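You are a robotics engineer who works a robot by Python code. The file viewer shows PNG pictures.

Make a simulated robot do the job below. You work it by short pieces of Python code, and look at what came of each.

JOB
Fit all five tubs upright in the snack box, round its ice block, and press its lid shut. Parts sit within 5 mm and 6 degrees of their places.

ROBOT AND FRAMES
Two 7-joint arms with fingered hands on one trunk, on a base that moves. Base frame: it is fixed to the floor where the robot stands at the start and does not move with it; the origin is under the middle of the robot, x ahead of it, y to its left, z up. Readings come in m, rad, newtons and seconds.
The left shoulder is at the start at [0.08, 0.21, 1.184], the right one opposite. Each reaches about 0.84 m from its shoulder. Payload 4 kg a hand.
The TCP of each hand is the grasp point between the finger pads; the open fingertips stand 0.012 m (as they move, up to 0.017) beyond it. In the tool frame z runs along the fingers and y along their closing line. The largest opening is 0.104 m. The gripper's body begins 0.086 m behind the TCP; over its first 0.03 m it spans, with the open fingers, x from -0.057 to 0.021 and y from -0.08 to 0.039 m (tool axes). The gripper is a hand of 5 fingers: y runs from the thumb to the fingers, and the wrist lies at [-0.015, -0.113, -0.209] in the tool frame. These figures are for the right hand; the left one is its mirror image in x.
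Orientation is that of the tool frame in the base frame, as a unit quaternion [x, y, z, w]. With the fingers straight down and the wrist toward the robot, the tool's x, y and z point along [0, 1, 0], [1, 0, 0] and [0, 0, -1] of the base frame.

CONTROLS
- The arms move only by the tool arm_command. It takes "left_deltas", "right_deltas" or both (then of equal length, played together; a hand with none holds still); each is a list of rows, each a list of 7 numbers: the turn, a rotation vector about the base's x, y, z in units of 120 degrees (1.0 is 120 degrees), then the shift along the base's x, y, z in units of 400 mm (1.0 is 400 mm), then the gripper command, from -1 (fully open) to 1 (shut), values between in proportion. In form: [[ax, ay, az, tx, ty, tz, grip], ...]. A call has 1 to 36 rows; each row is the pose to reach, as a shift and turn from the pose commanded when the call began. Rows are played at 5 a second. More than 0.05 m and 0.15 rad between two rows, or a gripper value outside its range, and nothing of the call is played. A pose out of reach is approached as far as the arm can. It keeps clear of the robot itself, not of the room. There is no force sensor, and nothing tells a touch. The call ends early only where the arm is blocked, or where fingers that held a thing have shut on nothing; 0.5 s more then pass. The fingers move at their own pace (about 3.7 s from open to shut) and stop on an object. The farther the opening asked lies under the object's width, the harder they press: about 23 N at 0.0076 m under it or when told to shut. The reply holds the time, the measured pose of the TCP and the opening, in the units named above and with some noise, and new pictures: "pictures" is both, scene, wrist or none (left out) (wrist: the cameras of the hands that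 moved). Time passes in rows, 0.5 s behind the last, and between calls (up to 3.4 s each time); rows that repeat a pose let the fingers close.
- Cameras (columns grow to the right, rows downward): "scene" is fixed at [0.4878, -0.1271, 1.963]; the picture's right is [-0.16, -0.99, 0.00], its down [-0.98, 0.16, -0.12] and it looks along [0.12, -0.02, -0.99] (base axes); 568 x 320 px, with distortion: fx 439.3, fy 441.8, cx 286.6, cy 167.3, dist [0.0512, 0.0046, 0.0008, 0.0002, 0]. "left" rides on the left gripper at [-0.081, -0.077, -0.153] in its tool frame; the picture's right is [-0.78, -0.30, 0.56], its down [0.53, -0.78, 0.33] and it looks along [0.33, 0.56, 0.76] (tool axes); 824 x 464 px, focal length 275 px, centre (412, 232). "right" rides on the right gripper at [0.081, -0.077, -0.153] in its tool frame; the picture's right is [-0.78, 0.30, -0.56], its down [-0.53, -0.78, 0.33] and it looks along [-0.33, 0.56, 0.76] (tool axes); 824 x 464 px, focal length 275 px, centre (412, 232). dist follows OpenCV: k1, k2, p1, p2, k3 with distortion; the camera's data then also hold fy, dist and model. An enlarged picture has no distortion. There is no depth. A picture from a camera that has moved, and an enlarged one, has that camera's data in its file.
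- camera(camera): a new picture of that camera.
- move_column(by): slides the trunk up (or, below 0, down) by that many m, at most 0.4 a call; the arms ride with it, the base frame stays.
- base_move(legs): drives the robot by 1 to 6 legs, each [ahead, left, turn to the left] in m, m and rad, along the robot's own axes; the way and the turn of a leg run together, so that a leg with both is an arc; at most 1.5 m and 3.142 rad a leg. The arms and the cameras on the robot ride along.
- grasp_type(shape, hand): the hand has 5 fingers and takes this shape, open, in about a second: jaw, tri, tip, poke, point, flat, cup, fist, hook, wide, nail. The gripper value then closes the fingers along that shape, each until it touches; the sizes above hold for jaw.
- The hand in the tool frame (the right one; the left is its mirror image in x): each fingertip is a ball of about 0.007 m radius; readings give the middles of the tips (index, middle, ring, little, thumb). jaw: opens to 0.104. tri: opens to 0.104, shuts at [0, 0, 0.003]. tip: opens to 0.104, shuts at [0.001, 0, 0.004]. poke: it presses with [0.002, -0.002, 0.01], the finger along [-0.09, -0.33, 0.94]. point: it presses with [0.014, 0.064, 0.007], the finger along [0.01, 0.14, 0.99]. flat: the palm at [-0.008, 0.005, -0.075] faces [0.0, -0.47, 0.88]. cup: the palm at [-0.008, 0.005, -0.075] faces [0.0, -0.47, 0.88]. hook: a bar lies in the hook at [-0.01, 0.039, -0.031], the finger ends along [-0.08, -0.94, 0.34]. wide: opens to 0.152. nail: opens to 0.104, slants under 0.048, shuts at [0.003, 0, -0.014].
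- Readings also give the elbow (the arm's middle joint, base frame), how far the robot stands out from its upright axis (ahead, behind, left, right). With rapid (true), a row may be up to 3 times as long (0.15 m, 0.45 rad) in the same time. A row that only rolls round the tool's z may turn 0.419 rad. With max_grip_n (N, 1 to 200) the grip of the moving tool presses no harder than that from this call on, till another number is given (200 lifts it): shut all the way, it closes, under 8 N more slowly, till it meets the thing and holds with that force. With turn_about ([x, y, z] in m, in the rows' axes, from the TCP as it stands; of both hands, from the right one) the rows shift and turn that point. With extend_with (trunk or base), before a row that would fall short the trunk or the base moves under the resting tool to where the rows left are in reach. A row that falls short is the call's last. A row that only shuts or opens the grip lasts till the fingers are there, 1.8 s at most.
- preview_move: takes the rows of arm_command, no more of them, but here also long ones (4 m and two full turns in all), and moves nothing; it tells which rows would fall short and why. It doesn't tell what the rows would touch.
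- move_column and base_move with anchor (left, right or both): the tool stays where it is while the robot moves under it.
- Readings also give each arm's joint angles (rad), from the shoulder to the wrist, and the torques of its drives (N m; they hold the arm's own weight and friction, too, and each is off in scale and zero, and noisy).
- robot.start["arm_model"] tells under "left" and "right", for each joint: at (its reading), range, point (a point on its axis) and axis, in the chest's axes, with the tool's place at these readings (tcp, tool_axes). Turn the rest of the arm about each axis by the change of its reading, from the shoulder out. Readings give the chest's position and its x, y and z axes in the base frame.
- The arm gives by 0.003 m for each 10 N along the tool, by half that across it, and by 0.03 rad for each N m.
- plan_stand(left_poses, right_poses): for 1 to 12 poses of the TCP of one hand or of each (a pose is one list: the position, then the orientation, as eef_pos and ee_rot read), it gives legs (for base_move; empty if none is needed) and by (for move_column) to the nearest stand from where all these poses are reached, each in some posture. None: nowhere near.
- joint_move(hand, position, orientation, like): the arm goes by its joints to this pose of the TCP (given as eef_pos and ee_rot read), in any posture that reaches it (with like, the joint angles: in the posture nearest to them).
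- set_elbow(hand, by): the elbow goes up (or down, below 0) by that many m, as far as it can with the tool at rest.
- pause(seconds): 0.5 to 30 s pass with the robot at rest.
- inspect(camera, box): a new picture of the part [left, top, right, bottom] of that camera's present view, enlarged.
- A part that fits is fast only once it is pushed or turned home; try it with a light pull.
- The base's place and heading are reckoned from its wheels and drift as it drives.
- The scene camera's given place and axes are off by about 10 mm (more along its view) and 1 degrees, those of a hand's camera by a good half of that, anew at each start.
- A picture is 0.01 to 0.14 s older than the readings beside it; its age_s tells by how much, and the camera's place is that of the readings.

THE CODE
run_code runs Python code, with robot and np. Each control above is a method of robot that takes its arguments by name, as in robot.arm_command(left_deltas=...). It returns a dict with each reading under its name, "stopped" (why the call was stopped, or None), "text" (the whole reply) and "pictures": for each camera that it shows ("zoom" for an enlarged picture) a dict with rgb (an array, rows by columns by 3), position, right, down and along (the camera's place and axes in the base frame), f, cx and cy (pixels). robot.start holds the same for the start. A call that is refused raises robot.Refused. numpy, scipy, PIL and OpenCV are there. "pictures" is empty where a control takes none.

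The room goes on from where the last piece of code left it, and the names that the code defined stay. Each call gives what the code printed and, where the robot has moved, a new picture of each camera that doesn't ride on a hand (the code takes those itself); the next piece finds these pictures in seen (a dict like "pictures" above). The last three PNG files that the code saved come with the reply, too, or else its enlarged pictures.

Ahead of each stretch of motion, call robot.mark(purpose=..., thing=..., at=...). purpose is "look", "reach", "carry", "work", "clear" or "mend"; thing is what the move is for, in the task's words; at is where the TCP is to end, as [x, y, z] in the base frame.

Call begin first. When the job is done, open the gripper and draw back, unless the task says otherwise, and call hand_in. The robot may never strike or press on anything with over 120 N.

Request:
begin()

```text
The code runs in /workdir/runs/start0.
time_s: 0.0
left_eef_pos: [0.5039, -0.0993, 1.1542]
left_ee_rot: [0.707, 0.707, -0.001, 0.0]
left_gripper_width: 0.1034
left_shape: jaw
left_fingertips: [[-0.007, 0.0578, 0.0025], [0.0104, 0.059, 0.004], [0.0284, 0.0595, 0.0002], [0.0434, 0.0571, -0.0194], [-0.0004, -0.0586, 0.0018]]
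left_joint angles: [-0.251, 1.583, -0.866, 1.26, 0.607, -2.016, 1.037]
left_joint torques: [-0.03, 10.9, 2.82, 1.29, -0.76, 0.33, -0.03]
left_elbow: [0.3735, 0.1481, 1.174]
right_eef_pos: [0.3586, -0.4716, 1.0597]
right_ee_rot: [0.707, 0.707, 0.0, -0.002]
right_gripper_width: 0.1039
right_shape: jaw
right_fingertips: [[0.0065, 0.0583, 0.003], [-0.0117, 0.0586, 0.0034], [-0.028, 0.0589, -0.0001], [-0.0426, 0.0566, -0.0192], [0.0002, -0.0597, 0.0019]]
right_joint angles: [1.393, 0.974, -0.435, 1.845, 1.065, -2.014, -0.215]
right_joint torques: [0.05, 10.08, 2.09, 1.57, 0.29, 0.78, -0.02]
right_elbow: [0.1139, -0.4443, 0.9977]
trunk travel left (down, up): [-0.559, 0.281]
robot x, y, heading: [0.0004, -0.0024, -0.002]
stands out: [0.58, 0.27, 0.287, 0.535]
chest position: [0.0026, -0.0024, 1.1849]
chest axes: [[1.0, 0.0, -0.0023], [0.0, 1.0, 0.0017], [0.0023, -0.0017, 1.0]]
at 0 s; pictures: scene
```

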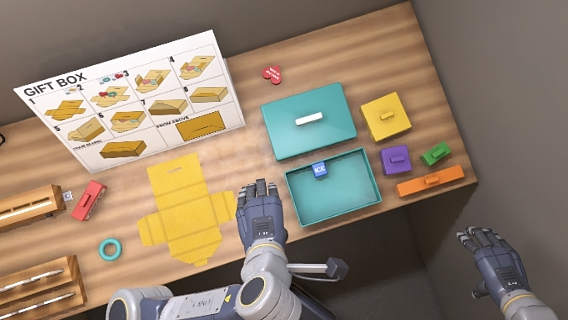

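```python
import numpy as np, cv2
from PIL import Image
print(robot.start.keys())
for k,v in robot.start.items():
    if k not in('pictures','text'): print(k,v)
p=robot.start['pictures']['scene']
print({k:(v if k!='rgb' else v.shape) for k,v in p.items()})
z1=robot.inspect(camera='scene',box=[250,60,480,240])
print(z1['text'])
z=z1['pictures']['zoom']
print({k:(v if k!='rgb' else v.shape) for k,v in z.items()})
```

```text
dict_keys(['stopped', 'text', 'time_s', 'left_eef_pos', 'left_ee_rot', 'left_gripper_width', 'left_shape', 'left_fingertips', 'left_joint angles', 'left_joint torques', 'left_elbow', 'right_eef_pos', 'right_ee_rot', 'right_gripper_width', 'right_shape', 'right_fingertips', 'right_joint angles', 'right_joint torques', 'right_elbow', 'trunk travel left (down, up)', 'robot x, y, heading', 'stands out', 'chest position', 'chest axes', 'pictures', 'arm_model'])
stopped None
time_s 0.0
left_eef_pos [0.5039, -0.0993, 1.1542]
left_ee_rot [0.707, 0.707, -0.001, 0.0]
left_gripper_width 0.1034
left_shape jaw
left_fingertips [[-0.007, 0.0578, 0.0025], [0.0104, 0.059, 0.004], [0.0284, 0.0595, 0.0002], [0.0434, 0.0571, -0.0194], [-0.0004, -0.0586, 0.0018]]
left_joint angles [-0.251, 1.583, -0.866, 1.26, 0.607, -2.016, 1.037]
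left_joint torques [-0.03, 10.9, 2.82, 1.29, -0.76, 0.33, -0.03]
left_elbow [0.3735, 0.1481, 1.174]
right_eef_pos [0.3586, -0.4716, 1.0597]
right_ee_rot [0.707, 0.707, 0.0, -0.002]
right_gripper_width 0.1039
right_shape jaw
right_fingertips [[0.0065, 0.0583, 0.003], [-0.0117, 0.0586, 0.0034], [-0.028, 0.0589, -0.0001], [-0.0426, 0.0566, -0.0192], [0.0002, -0.0597, 0.0019]]
right_joint angles [1.393, 0.974, -0.435, 1.845, 1.065, -2.014, -0.215]
right_joint torques [0.05, 10.08, 2.09, 1.57, 0.29, 0.78, -0.02]
right_elbow [0.1139, -0.4443, 0.9977]
trunk travel left (down, up) [-0.559, 0.281]
robot x, y, heading [0.0004, -0.0024, -0.002]
stands out [0.58, 0.27, 0.287, 0.535]
chest position [0.0026, -0.0024, 1.1849]
chest axes [[1.0, 0.0, -0.0023], [0.0, 1.0, 0.0017], [0.0023, -0.0017, 1.0]]
arm_model {'left': {'at': [-0.2515, 1.58232, -0.86568, 1.26083, 0.6079, -2.01498, 1.0362], 'range': [[-1.8675, 1.8675], [-1.15192, 2.16421], [-2.56563, 2.56563], [0.03491, 2.56563], [-2.86234, 2.86234], [-2.00713, 2.00713], [-3.00197, 3.00197]], 'point': [[0.0771, 0.2121, 0.0699], [0.0772, 0.212, -0.0001], [0.1644, 0.1896, 0.0012], [0.3717, 0.1521, -0.0088], [0.3623, 0.0779, 0.0546], [0.384, -0.0803, 0.1816], [0.4264, -0.0805, 0.1258]], 'axis': [[-0.0023, 0.0017, 1.0], [-0.2488, -0.9686, 0.0011], [-0.9685, 0.2488, -0.0142], [-0.151, -0.6312, -0.7608], [-0.1066, 0.7755, -0.6223], [-0.6853, -0.5107, -0.5192], [-0.6047, 0.0018, 0.7964]], 'slides': [False, False, False, False, False, False, False], 'tcp': [0.4983, -0.0958, -0.0272], 'tool_axes': [[-0.0001, 1.0, -0.0023], [1.0, 0.0001, 0.0036], [0.0036, -0.0023, -1.0]]}, 'right': {'at': [1.39312, 0.97354, -0.43459, 1.84499, 1.06517, -2.01359, -0.21398], 'range': [[-1.8675, 1.8675], [-1.15192, 2.16421], [-2.56563, 2.56563], [0.03491, 2.56563],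 [-2.86234, 2.86234], [-2.00713, 2.00713], [-3.00197, 3.00197]], 'point': [[0.0771, -0.2079, 0.0706], [0.0772, -0.208, 0.0006], [0.0905, -0.2813, -0.0498], [0.1114, -0.4439, -0.1826], [0.1485, -0.4441, -0.0918], [0.2391, -0.4829, 0.0868], [0.2814, -0.483, 0.0311]], 'axis': [[0.0023, -0.0017, -1.0], [-0.9842, -0.1768, -0.002], [0.1475, -0.8148, -0.5606], [-0.8518, -0.3928, 0.3468], [0.444, -0.1899, 0.8757], [-0.1692, -0.9775, -0.1261], [0.6048, -0.0019, -0.7964]], 'slides': [False, False, False, False, False, False, False], 'tcp': [0.3533, -0.4684, -0.122], 'tool_axes': [[0.0001, 1.0, -0.0024], [1.0, -0.0001, 0.0037], [0.0037, -0.0024, -1.0]]}}
{'position': array([ 0.4878, -0.1271,  1.963 ]), 'right': array([-0.1595, -0.9872,  0.    ]), 'down': array([-0.9802,  0.1583, -0.1189]), 'along': array([ 0.1174, -0.019 , -0.9929]), 'f': 439.3, 'cx': 286.6, 'cy': 167.3, 'fy': 441.8, 'dist': array([0.0512, 0.0046, 0.0008, 0.0002, 0.    ]), 'model': 'radial', 'age_s': 0.029, 'rgb': (320, 568, 3)}
1.79 times; it has an f, cx and cy of its own
{'position': array([ 0.4878, -0.1271,  1.963 ]), 'right': array([-0.1595, -0.9872,  0.    ]), 'down': array([-0.9802,  0.1583, -0.1189]), 'along': array([ 0.1174, -0.019 , -0.9929]), 'f': 784.9, 'cx': 145.5, 'cy': 190.1, 'age_s': 0.029, 'rgb': (319, 568, 3)}
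at 0 s; pictures: 002_zoom.png
```

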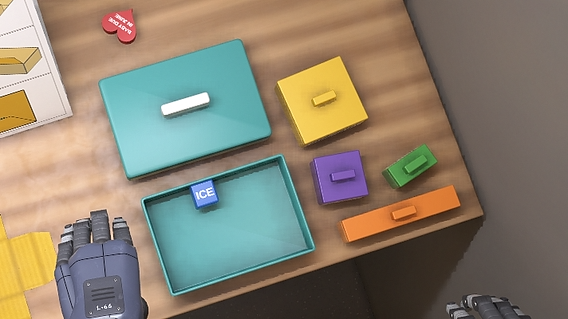

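```python
Z={}
for n,b in dict(box=[275,140,395,235],tubs=[355,85,475,205],red=[50,170,130,230]).items():
    r=robot.inspect(camera='scene',box=b); Z[n]=r['pictures']['zoom']; print(r['text'])
    Image.fromarray(Z[n]['rgb']).resize((1420,800),Image.LANCZOS).save(n+'.png')
```

```text
3.38 times; it has an f, cx and cy of its own
2.68 times; it has an f, cx and cy of its own
5.38 times; it has an f, cx and cy of its own
at 0 s; pictures: box.png, tubs.png, red.png
```

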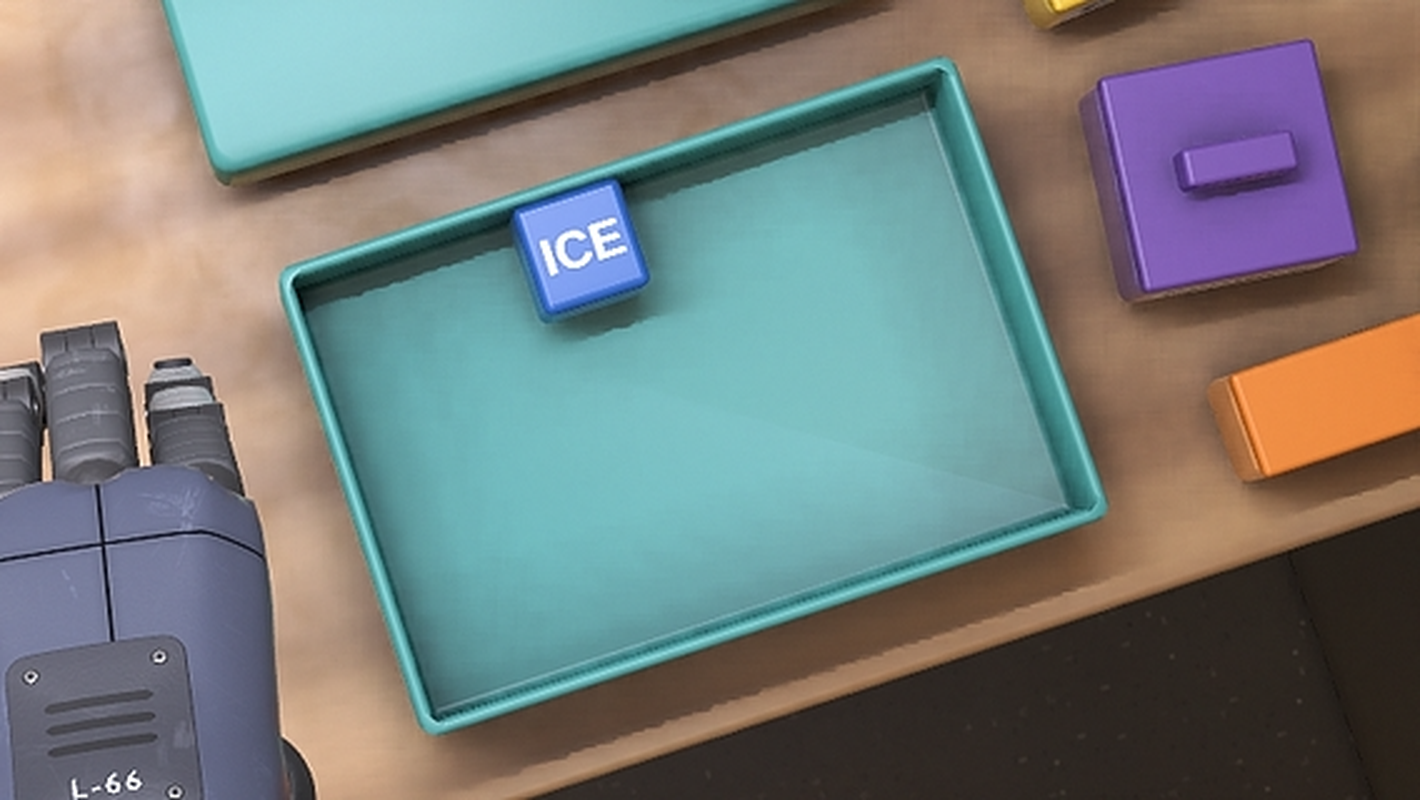

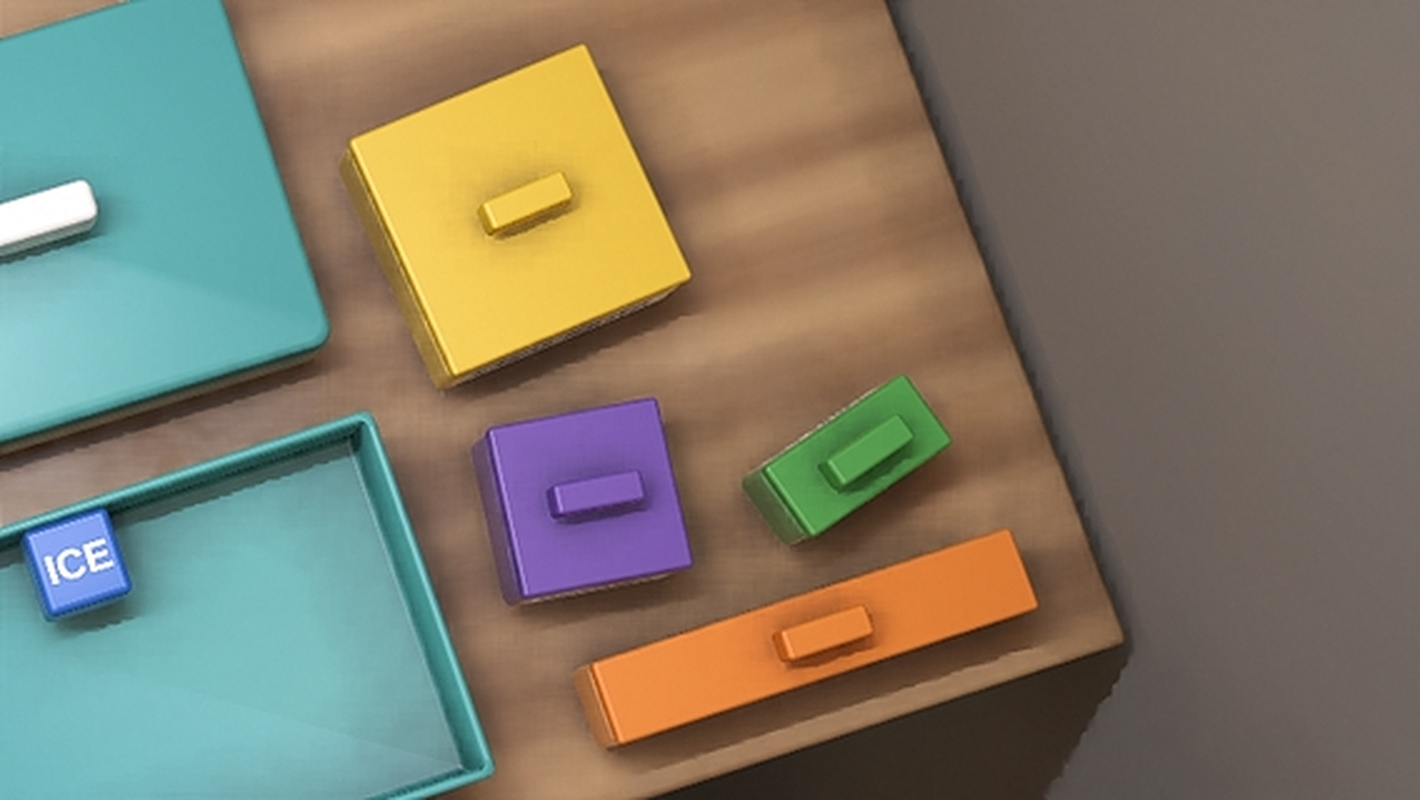

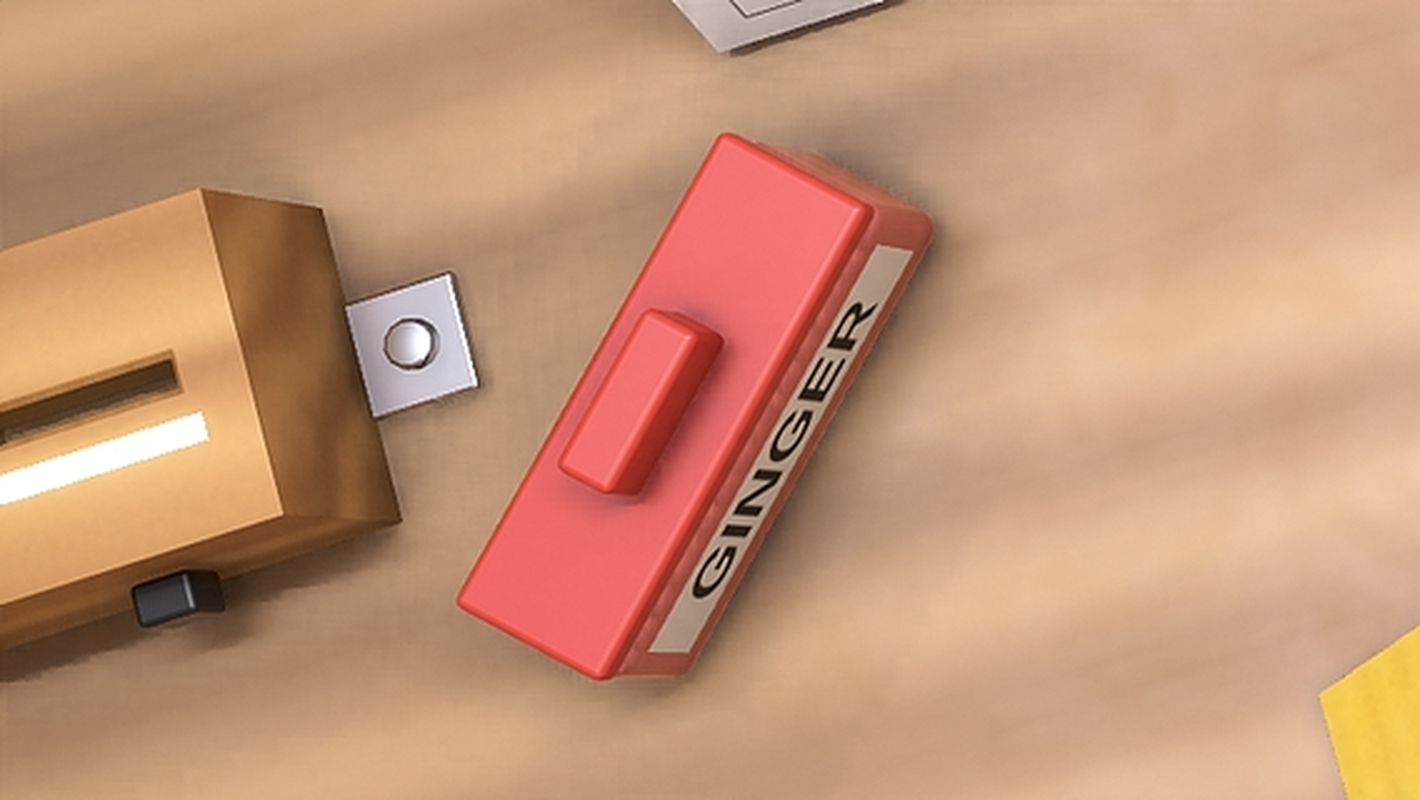

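```python
H0={}
for n in ('left','right'):
    r=robot.camera(camera=n); H0[n]=r['pictures'][n]
    print({k:(v if k!='rgb' else v.shape) for k,v in H0[n].items()})
    Image.fromarray(H0[n]['rgb']).resize((1648,928),Image.LANCZOS).save(n+'.png')
print(r['text'])
r=robot.camera(camera='scene'); S0=r['pictures']['scene']
Image.fromarray(S0['rgb']).resize((1704,960),Image.LANCZOS).save('scene.png')
```

```text
{'position': array([ 0.4266, -0.1804,  1.3066]), 'right': array([-0.2961, -0.776 , -0.5569]), 'down': array([-0.7779,  0.5342, -0.3308]), 'along': array([ 0.5543,  0.3353, -0.7619]), 'f': 275.4, 'cx': 412.0, 'cy': 232.0, 'age_s': 0.036, 'rgb': (464, 824, 3)}
{'position': array([ 0.2818, -0.3912,  1.2101]), 'right': array([ 0.2953, -0.777 ,  0.556 ]), 'down': array([-0.7775, -0.5336, -0.3328]), 'along': array([ 0.5553, -0.334 , -0.7616]), 'f': 275.4, 'cx': 412.0, 'cy': 232.0, 'age_s': 0.029, 'rgb': (464, 824, 3)}
taken
at 0 s; pictures: left.png, right.png, scene.png
```

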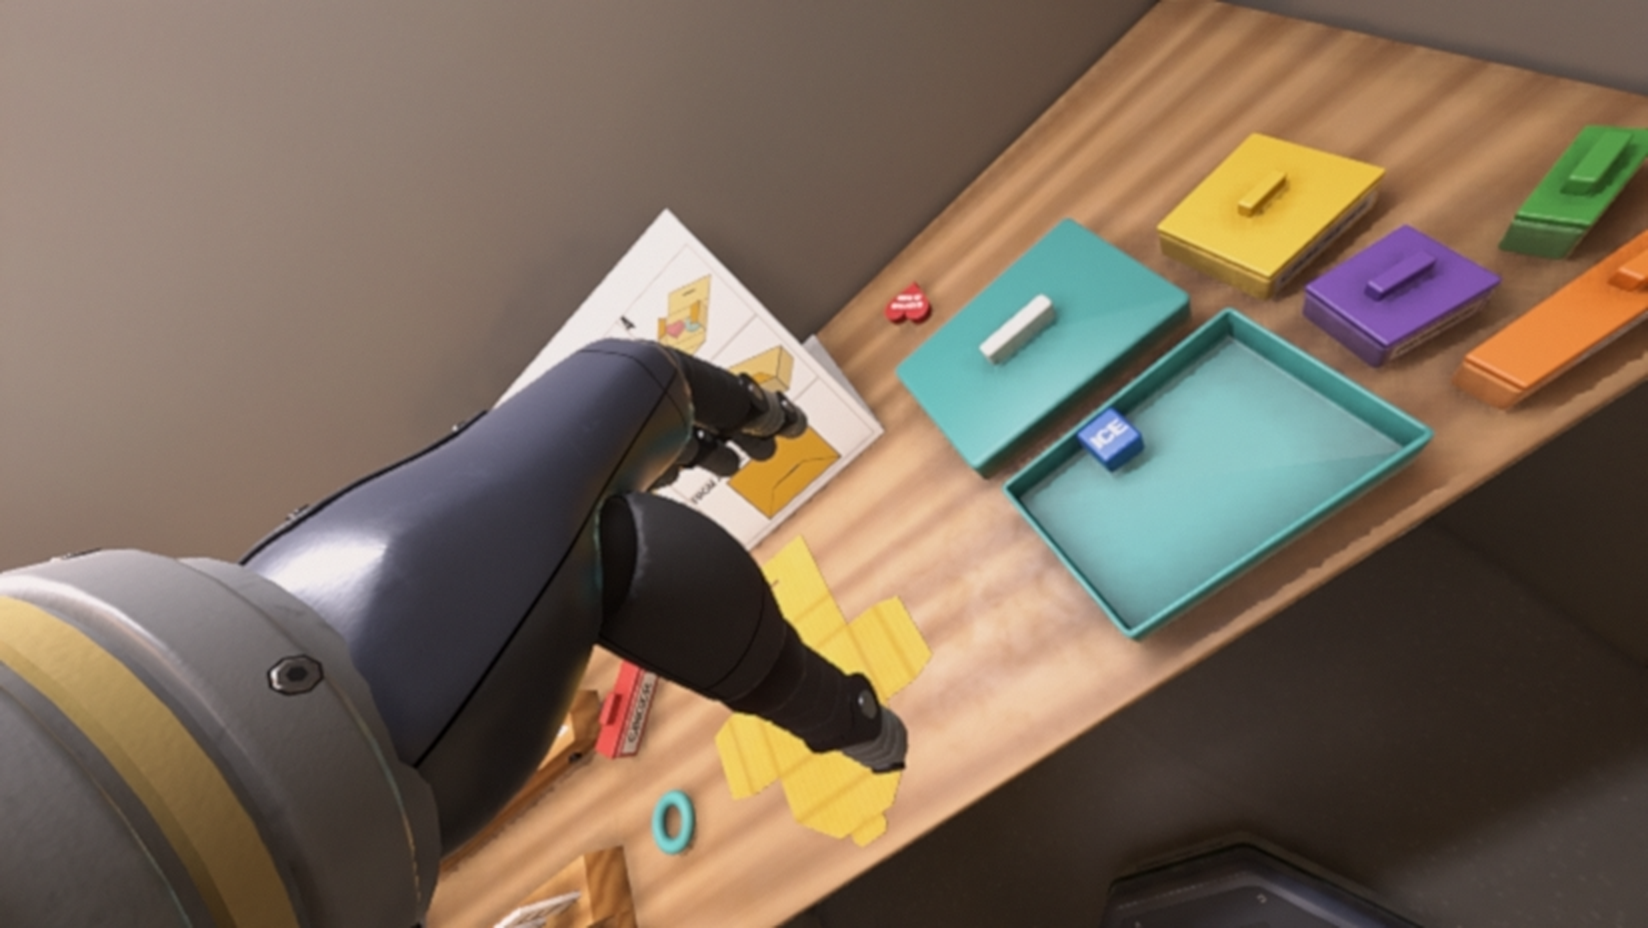

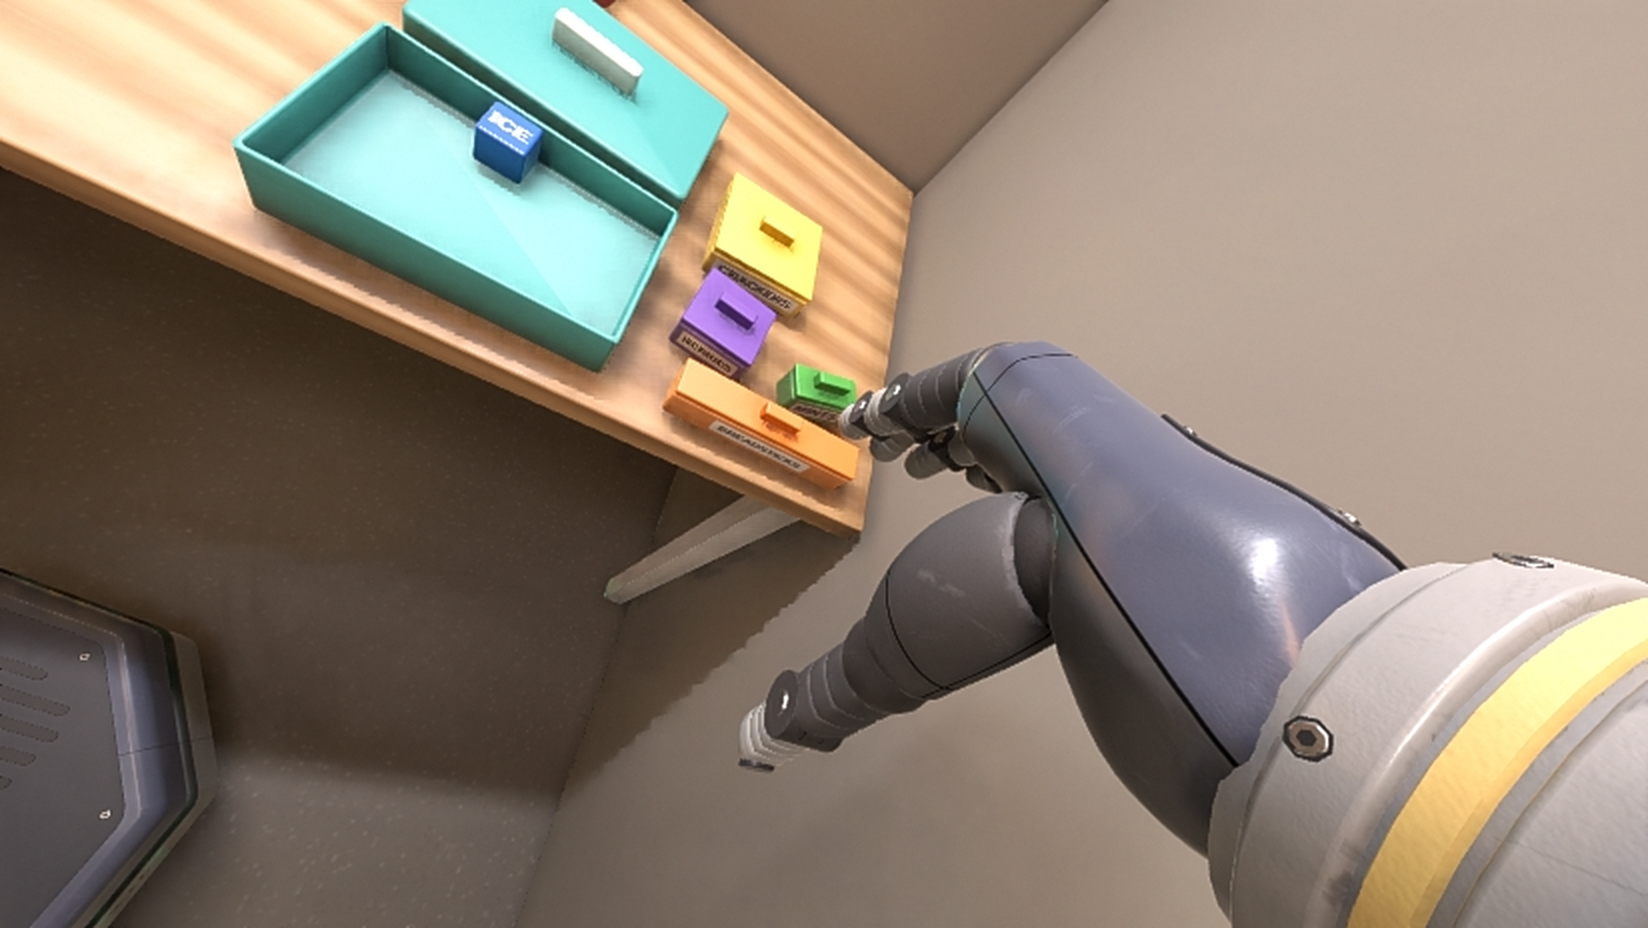

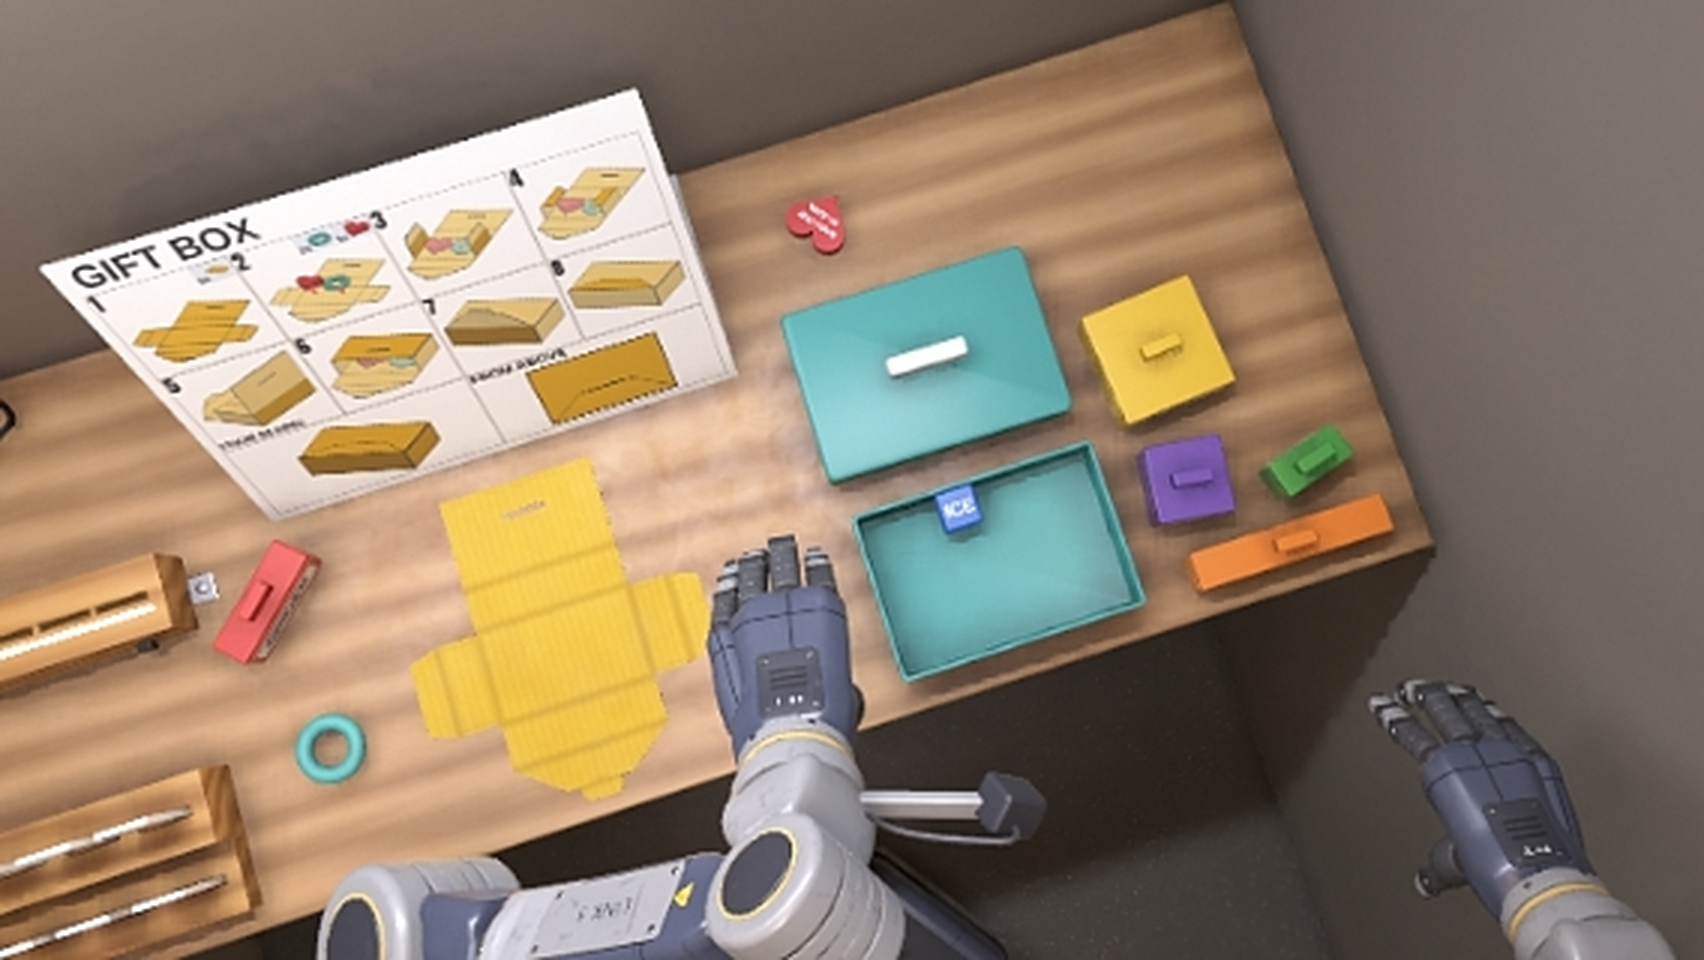

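```python
from scipy.spatial.transform import Rotation as Rot
from scipy.optimize import least_squares
def ray(c,u,v):
    fy=c.get('fy',c['f'])
    x=(u-c['cx'])/c['f']; y=(v-c['cy'])/fy
    if 'dist' in c:
        q=cv2.undistortPoints(np.array([[[x,y]]],float),np.eye(3),np.array(c['dist']))[0,0]; x,y=q
    d=np.array(c['right'])*x+np.array(c['down'])*y+np.array(c['along'])
    return np.array(c['position']),d/np.linalg.norm(d)
def proj(c,P):
    P=np.atleast_2d(P)-c['position']
    z=P@c['along']; x=P@c['right']/z; y=P@c['down']/z
    if 'dist' in c:
        k1,k2,p1,p2,k3=c['dist']; r2=x*x+y*y; s=1+k1*r2+k2*r2**2+k3*r2**3
        x,y=x*s+2*p1*x*y+p2*(r2+2*x*x),y*s+p1*(r2+2*y*y)+2*p2*x*y
    return np.stack([c['cx']+c['f']*x,c['cy']+c.get('fy',c['f'])*y],-1)
def tri(rays):
    A=np.zeros((3,3));b=np.zeros(3)
    for o,d in rays:
        M=np.eye(3)-np.outer(d,d);A+=M;b+=M@o
    P=np.linalg.solve(A,b)
    return P,[round(float(np.linalg.norm(np.cross(P-o,d))*1000),1) for o,d in rays]
def onz(c,u,v,z):
    o,d=ray(c,u,v); return o+d*(z-o[2])/d[2]
np.set_printoptions(precision=4,suppress=True,linewidth=160)
pts={'boxFL':[(853,519),(1004,489),(386,22)],'boxFR':[(1089,442),(1228,310),(679,211)],'boxNR':[(1145,603),(1432,434),(614,343)],'boxNL':[(906,681),(1134,637),(234,145)],
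'yFL':[(1083,317),(1158,228),(736,173)],'yFR':[(1188,276),(1254,134),(823,226)],'yNR':[(1236,379),(1385,169),(811,301)],
'pNR':[(1236,511),(1501,277),(752,363)],'pFR':[(1220,435),(1407,225),(777,314)],'tabFR':[(1229,3),(1165,-5),(914,192)]}
for k,(s,l,r) in pts.items():
    print(k,*tri([ray(S0,s[0]/3,s[1]/3),ray(H0['left'],l[0]/2,l[1]/2),ray(H0['right'],r[0]/2,r[1]/2)]),*tri([ray(H0['left'],l[0]/2,l[1]/2),ray(H0['right'],r[0]/2,r[1]/2)]))
print(tri([ray(S0,1433/3,545/3),ray(H0['right'],863/2,529/2)]))
```

```text
boxFL [ 0.6075 -0.1394  0.8865] [5.4, 6.5, 5.3] [ 0.6195 -0.1339  0.873 ] [2.3, 2.3]
boxFR [ 0.6391 -0.3381  0.8858] [6.8, 9.0, 3.6] [ 0.653  -0.3376  0.8713] [2.9, 2.9]
boxNR [ 0.5046 -0.36    0.8812] [8.9, 9.6, 2.5] [ 0.5151 -0.36    0.8659] [1.3, 1.3]
boxNL [ 0.4731 -0.1608  0.8838] [7.2, 6.4, 4.3] [ 0.4803 -0.1567  0.8729] [1.3, 1.3]
yFL [ 0.7452 -0.3535  0.8705] [7.0, 8.3, 1.4] [ 0.7603 -0.3526  0.8573] [1.6, 1.6]
yFR [ 0.7657 -0.4454  0.8735] [8.3, 9.3, 1.3] [ 0.7818 -0.447   0.8603] [2.6, 2.6]
yNR [ 0.6751 -0.4701  0.8688] [9.2, 9.9, 0.8] [ 0.6911 -0.4735  0.8532] [1.3, 1.3]
pNR [ 0.5672 -0.448   0.8742] [9.8, 10.5, 1.7] [ 0.5808 -0.4514  0.8574] [1.7, 1.7]
pFR [ 0.6301 -0.4475  0.8717] [8.8, 9.6, 1.5] [ 0.6435 -0.4496  0.8574] [2.3, 2.3]
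tabFR [ 1.014  -0.5357  0.8345] [10.6, 12.4, 1.9] [ 1.0478 -0.5426  0.8141] [3.5, 3.5]
(array([ 0.5083, -0.6091,  0.8543]), [6.0, 6.0])
at 0 s; pictures: none, as the robot has not moved
```

```python
def mosaic(cam,box,S=5):
    # stitched, undistorted, S-times picture of box
    W,Hh=(568,320) if cam=='scene' else (824,464)
    f0,cx0,cy0=(439.3,286.6,167.3) if cam=='scene' else (275.4,412.,232.)
    tw,th=W/S,Hh/S
    l,t,r,b=box
    nx=max(1,int(np.ceil((r-l-4)/(tw-4)))); ny=max(1,int(np.ceil((b-t-4)/(th-4))))
    xs=np.linspace(l,r-tw,nx) if nx>1 else [(l+r-tw)/2]
    ys=np.linspace(t,b-th,ny) if ny>1 else [(t+b-th)/2]
    out=np.zeros((int((b-t)*S),int((r-l)*S),3),np.float32); wt=np.zeros(out.shape[:2],np.float32)
    F=f0*S; CX=(cx0-l)*S; CY=(cy0-t)*S
    cams=[];rs=[]
    for y in ys:
        for x in xs:
            x=min(max(x,0),W-tw); y=min(max(y,0),Hh-th)
            rr=robot.inspect(camera=cam,box=[int(round(x)),int(round(y)),int(round(x+tw)),int(round(y+th))]); z=rr['pictures']['zoom']; cams.append(z); rs.append(rr)
            k=F/z['f']
            M=np.array([[k,0,CX-k*z['cx']+0.5*k-0.5],[0,k,CY-k*z['cy']+0.5*k-0.5]])
            im=cv2.warpAffine(z['rgb'].astype(np.float32),M,out.shape[1::-1],flags=cv2.INTER_CUBIC,borderMode=cv2.BORDER_REPLICATE)
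            m=np.zeros(z['rgb'].shape[:2],np.float32); m[1:-1,1:-1]=1
            m=cv2.warpAffine(m,M,out.shape[1::-1],flags=cv2.INTER_NEAREST)
            out+=im*m[...,None]; wt+=m
    out=np.clip(out/np.maximum(wt,1e-6)[...,None],0,255).astype(np.uint8)
    c={k:np.mean([z[k] for z in cams],0) for k in('position','right','down','along')}
    c.update(f=F,cx=CX,cy=CY,rgb=out,cam=cam,n=len(cams),sd=np.std([z['position'] for z in cams],0))
    return c
MS=mosaic('scene',[250,70,485,240],6)
ML=mosaic('left',[440,50,824,330],4)
MR=mosaic('right',[100,0,460,275],4)
for n,m in dict(MS=MS,ML=ML,MR=MR).items():
    Image.fromarray(m['rgb']).save(n+'.png'); print({k:(v if k!='rgb' else v.shape) for k,v in m.items()})
```

```text
{'position': array([ 0.4878, -0.1271,  1.963 ]), 'right': array([-0.1595, -0.9872,  0.    ]), 'down': array([-0.9802,  0.1583, -0.1189]), 'along': array([ 0.1174, -0.019 , -0.9929]), 'f': 2635.8, 'cx': 219.60000000000014, 'cy': 583.8000000000001, 'rgb': (1020, 1410, 3), 'cam': 'scene', 'n': 12, 'sd': array([0., 0., 0.])}
{'position': array([ 0.4266, -0.1804,  1.3066]), 'right': array([-0.2961, -0.776 , -0.5569]), 'down': array([-0.7779,  0.5342, -0.3308]), 'along': array([ 0.5543,  0.3353, -0.7619]), 'f': 1101.6, 'cx': -112.0, 'cy': 728.0, 'rgb': (1120, 1536, 3), 'cam': 'left', 'n': 6, 'sd': array([0., 0., 0.])}
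{'position': array([ 0.2818, -0.3912,  1.2101]), 'right': array([ 0.2953, -0.777 ,  0.556 ]), 'down': array([-0.7775, -0.5336, -0.3328]), 'along': array([ 0.5553, -0.334 , -0.7616]), 'f': 1101.6, 'cx': 1248.0, 'cy': 928.0, 'rgb': (1100, 1440, 3), 'cam': 'right', 'n': 6, 'sd': array([0., 0., 0.])}
at 0 s; pictures: MS.png, ML.png, MR.png
```

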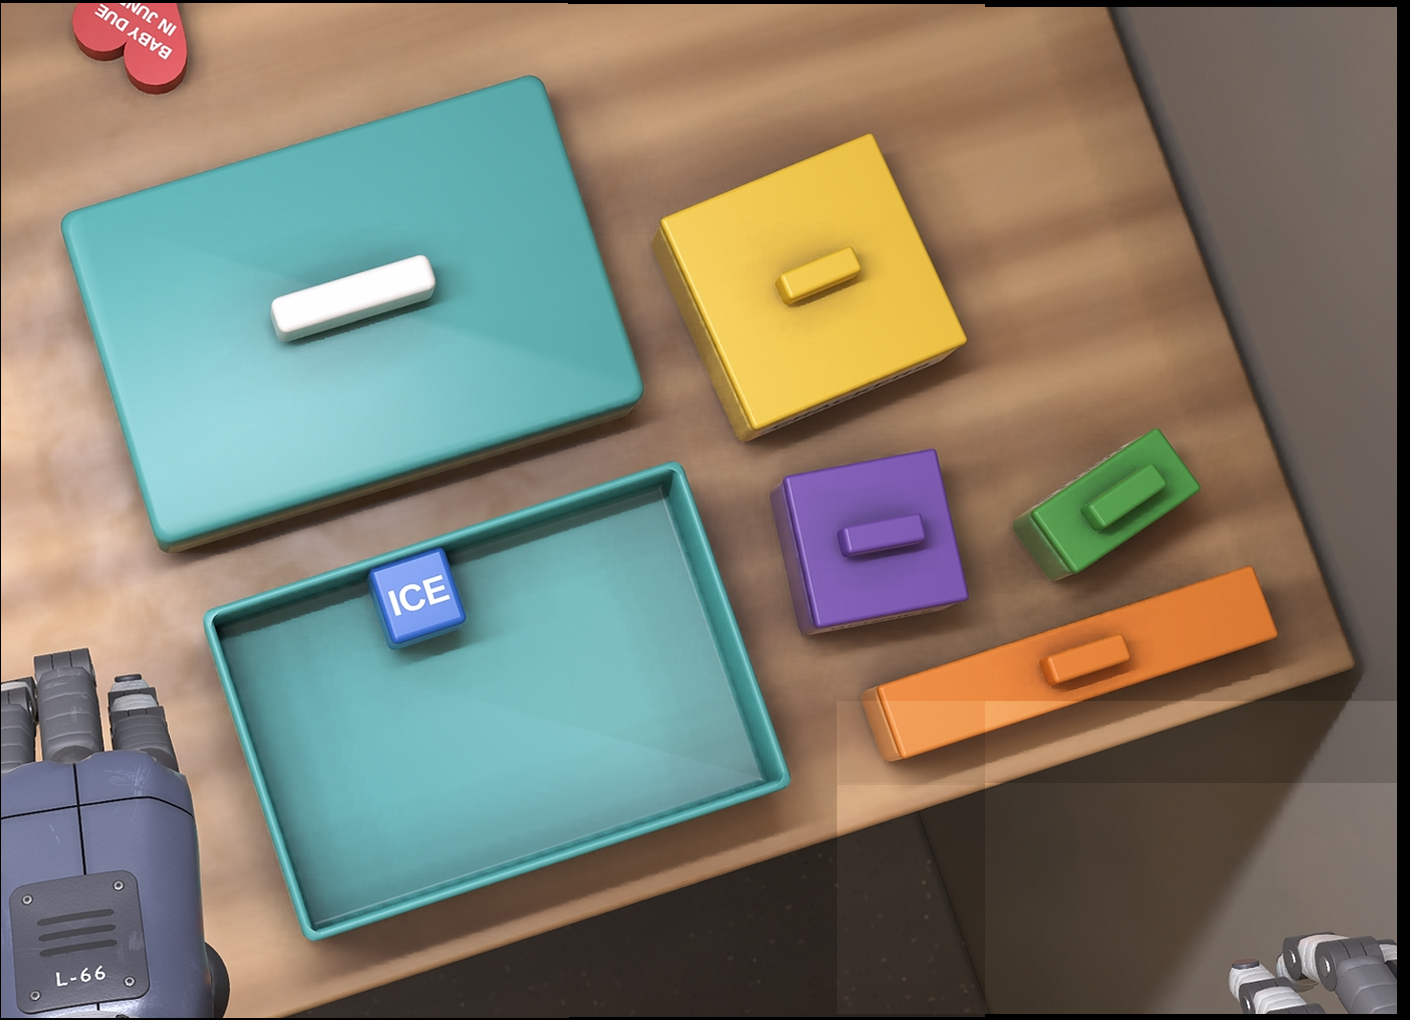

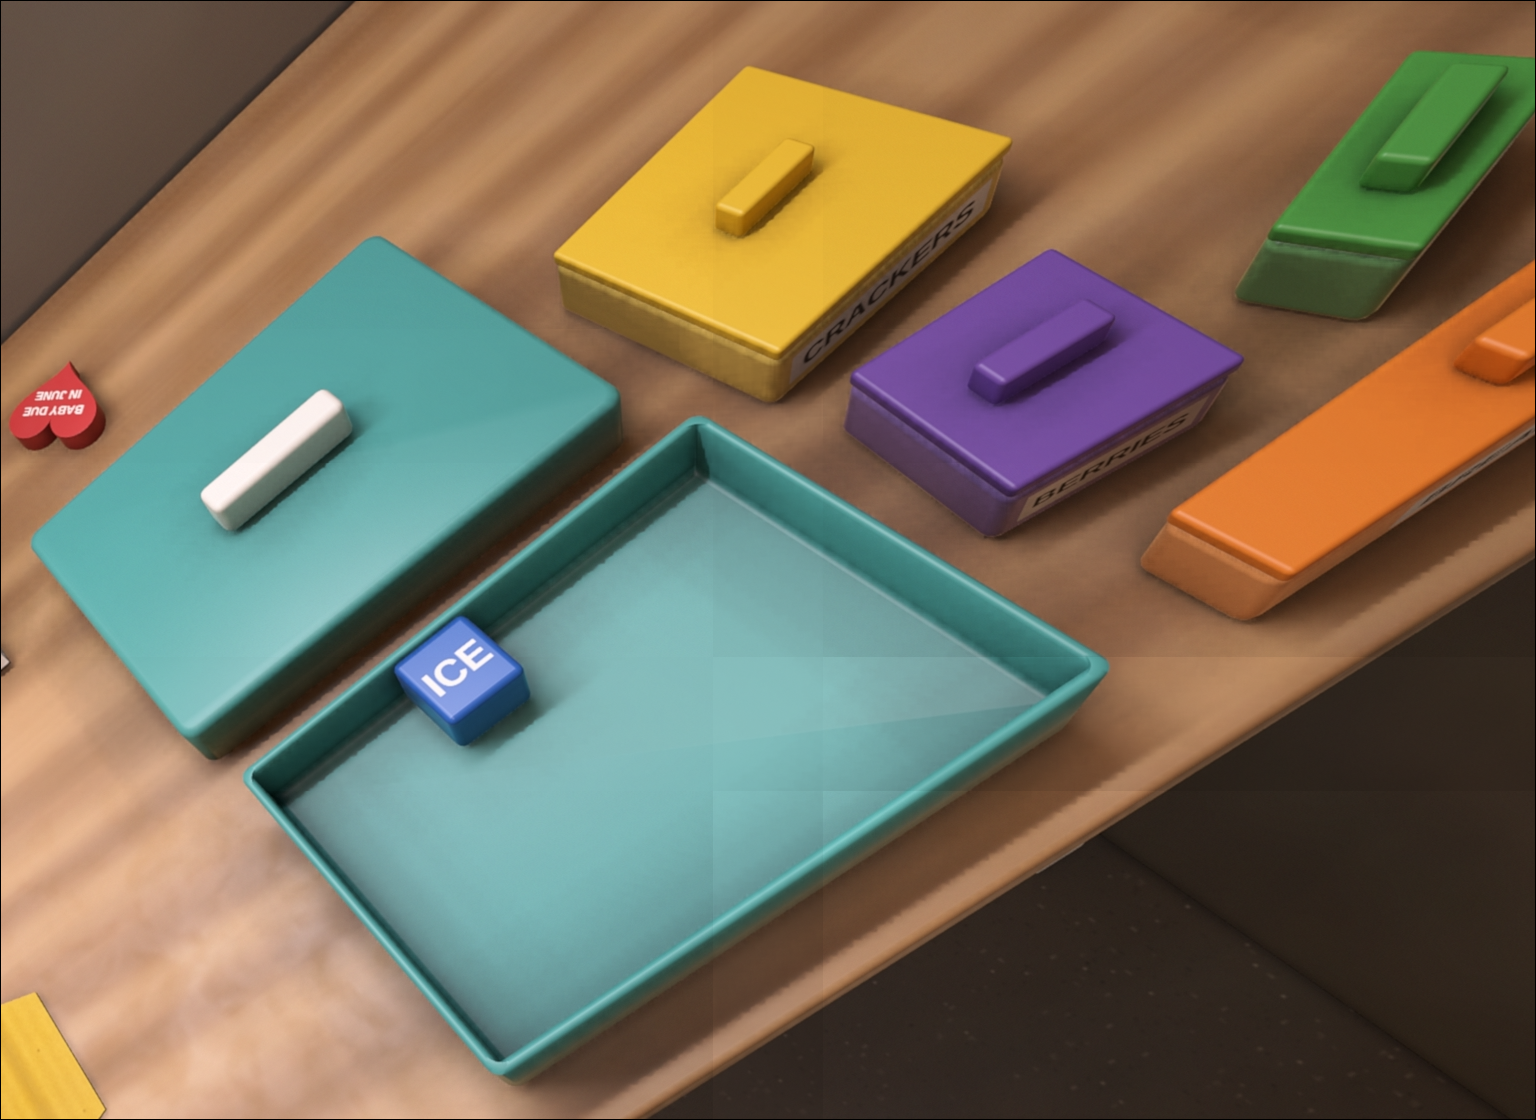

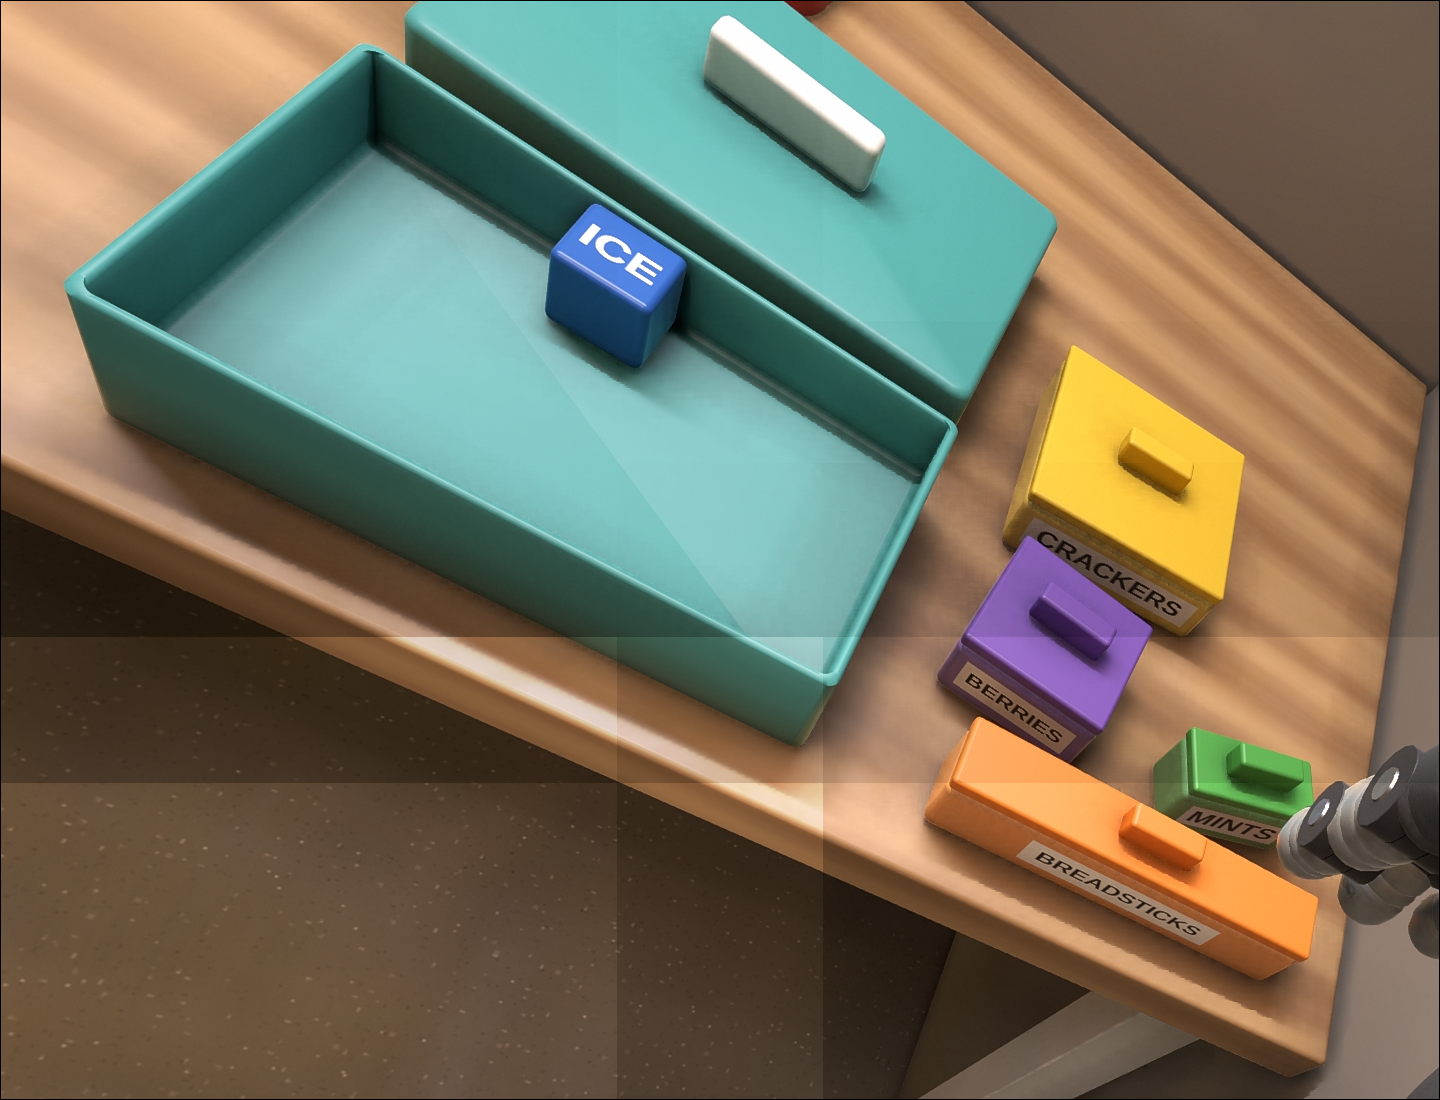

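```python
MRed=mosaic('scene',[40,170,135,232],6)
Image.fromarray(MRed['rgb']).save('MRed.png')
def Rz(a): c,s=np.cos(a),np.sin(a); return np.array([[c,-s,0],[s,c,0],[0,0,1]])
def corr(c,P):
    n=c['cam']; B=np.array([c['right'],c['down'],c['along']]).T
    U,_,Vt=np.linalg.svd(B); B=U@Vt
    t=np.array([P[n+'_t%d'%i] for i in range(3)]); w=np.array([P[n+'_r%d'%i] for i in range(3)])
    if 'id' in c and c['id']+'_t0' in P:
        t=t+np.array([P[c['id']+'_t%d'%i] for i in range(3)]); w=w+np.array([P[c['id']+'_r%d'%i] for i in range(3)])
    B2=B@Rot.from_rotvec(w).as_matrix()
    d=dict(c); d.update(position=c['position']+B@t,right=B2[:,0],down=B2[:,1],along=B2[:,2]); return d
P={};PR={}
def addp(k,v,s,mu=None): P[k]=v; PR[k]=(v if mu is None else mu,s)
for n,st,sr in(('scene',.008,.012),('left',.004,.007),('right',.004,.007)):
    for i in range(3): addp(n+'_t%d'%i,0,st*(1.5 if i==2 else 1)); addp(n+'_r%d'%i,0,sr)
addp('zt',.83,.1)
# local x = away from robot (W), local y = left (L)
for n,(x,y,a,L,W) in dict(box=(.56,-.25,.15,.2,.135),lid=(.73,-.24,.15,.21,.145),yel=(.72,-.41,.2,.09,.09),pur=(.6,-.42,0,.06,.06),gre=(.61,-.52,.4,.06,.03),ora=(.53,-.49,.15,.16,.03),red=(.64,.37,.9,.09,.03)).items():
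    addp(n+'_x',x,1);addp(n+'_y',y,1);addp(n+'_a',a,3);addp(n+'_L',L,.1);addp(n+'_W',W,.1)
for k,v in dict(box_H=.047,lid_H=.025,tub_H=.03).items(): addp(k,v,.05)
def corner(P,n,k,lev):
    sx=1 if k[0]=='F' else -1; sy=1 if k[1]=='L' else -1
    h=P.get(n+'_H',P['tub_H'])*lev
    return np.array([P[n+'_x'],P[n+'_y'],P['zt']+h])+Rz(P[n+'_a'])@np.array([sx*P[n+'_W']/2,sy*P[n+'_L']/2,0])
obs=[(MS,'box',1,dict(FL=(202,612),FR=(681,460),NR=(792,785),NL=(306,942))),
(ML,'box',1,dict(FL=(241,776),FR=(697,413),NR=(1113,666),NL=(499,1081))),
(MR,'box',1,dict(FL=(367,39),FR=(959,427),NR=(833,690),NL=(61,288))),(MR,'box',0,dict(NL=(107,414),NR=(803,749))),
(MS,'lid',1,dict(FL=(58,216),FR=(540,71),NR=(646,399),NL=(160,548))),
(ML,'lid',1,dict(FL=(29,541),FR=(375,232),NR=(624,393),NL=(192,738))),(MR,'lid',1,dict(FR=(1060,221),NR=(963,398))),(ML,'lid',0,dict(NL=(212,762),NR=(623,440))),
(MS,'yel',1,dict(FL=(661,218),FR=(872,133),NR=(967,341),NL=(753,431))),
(ML,'yel',1,dict(FL=(553,256),FR=(748,65),NR=(1014,140),NL=(779,353))),
(MR,'yel',1,dict(FL=(1072,344),FR=(1245,456),NR=(1223,600),NL=(1029,495))),(ML,'yel',0,dict(NL=(777,406))),
(MS,'pur',1,dict(FL=(783,477),FR=(937,448),NR=(969,599),NL=(814,629))),
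(ML,'pur',1,dict(FL=(849,376),FR=(1051,247),NR=(1246,358),NL=(1012,494))),
(MR,'pur',1,dict(FL=(1028,534),FR=(1153,627),NR=(1103,730),NL=(962,640))),(ML,'pur',0,dict(NL=(993,541))),
(MS,'gre',1,dict(FL=(1029,512),FR=(1158,428),NR=(1201,488),NL=(1071,574))),
(ML,'gre',1,dict(FL=(1271,236),FR=(1414,50),NL=(1421,248))),(MR,'gre',1,dict(FL=(1189,728),NL=(1191,784))),
(MS,'ora',1,dict(FL=(877,686),FR=(1253,566),NR=(1278,635),NL=(902,758))),
(ML,'ora',1,dict(FL=(1171,513),NL=(1290,575))),(MR,'ora',1,dict(FL=(977,716),FR=(1318,897),NR=(1310,960),NL=(952,780))),
]
def solve(fun,keys=None,**kw):
    keys=keys or list(P)
    sc=np.array([min(PR[k][1],.01) for k in keys])
    def f(x):
        Q=dict(P); Q.update(zip(keys,x))
        return np.r_[fun(Q),[(Q[k]-PR[k][0])/PR[k][1] for k in keys]]
    s=least_squares(f,[P[k] for k in keys],x_scale=sc,**kw); P.update(zip(keys,s.x))
    sd=np.sqrt(np.diag(np.linalg.pinv(s.jac.T@s.jac)))
    return s,dict(zip(keys,sd))
def fpts(Q):
    r=[]
    for c,n,lev,d in obs:
        cc=corr(c,Q)
        for k,uv in d.items(): r+=list((proj(cc,corner(Q,n,k,lev))[0]-uv)/2)
    return np.array(r)
s,sd=solve(fpts)
print(np.std(fpts(P))*2)
for k in P: print(k,round(P[k],4),round(sd[k],4))
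```

```text
1.5345476536272775
scene_t0 -0.0005 0.006
scene_r0 -0.0 0.006
scene_t1 -0.0098 0.0062
scene_r1 -0.0065 0.0056
scene_t2 0.0048 0.0093
scene_r2 -0.0047 0.0047
left_t0 0.0011 0.0031
left_r0 -0.0042 0.0039
left_t1 -0.0003 0.003
left_r1 0.0044 0.0038
left_t2 -0.0019 0.004
left_r2 0.0003 0.0041
right_t0 -0.0017 0.0031
right_r0 -0.0057 0.0036
right_t1 0.0007 0.0035
right_r1 -0.0003 0.0034
right_t2 -0.0038 0.004
right_r2 -0.0038 0.0039
zt 0.8235 0.0079
box_x 0.563 0.0047
box_y -0.2472 0.0032
box_a 0.1568 0.0048
box_L 0.2099 0.0029
box_W 0.1424 0.002
lid_x 0.7389 0.0068
lid_y -0.2158 0.0036
lid_a 0.1402 0.0051
lid_L 0.2153 0.0031
lid_W 0.1484 0.0022
yel_x 0.719 0.0066
yel_y -0.4123 0.004
yel_a 0.2397 0.0058
yel_L 0.0988 0.0015
yel_W 0.0993 0.0015
pur_x 0.6059 0.0052
pur_y -0.4183 0.0039
pur_a 0.035 0.0065
pur_L 0.0656 0.001
pur_W 0.0655 0.001
gre_x 0.6059 0.0053
gre_y -0.5207 0.0048
gre_a 0.4395 0.0082
gre_L 0.0662 0.0011
gre_W 0.0307 0.0006
ora_x 0.5415 0.0047
ora_y -0.4923 0.0045
ora_a 0.1562 0.0056
ora_L 0.167 0.0024
ora_W 0.0311 0.0006
red_x 0.64 1.0
red_y 0.37 1.0
red_a 0.9 3.0
red_L 0.09 0.1
red_W 0.03 0.1
box_H 0.0476 0.001
lid_H 0.0329 0.0011
tub_H 0.0341 0.0009
at 0 s; pictures: MRed.png
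```

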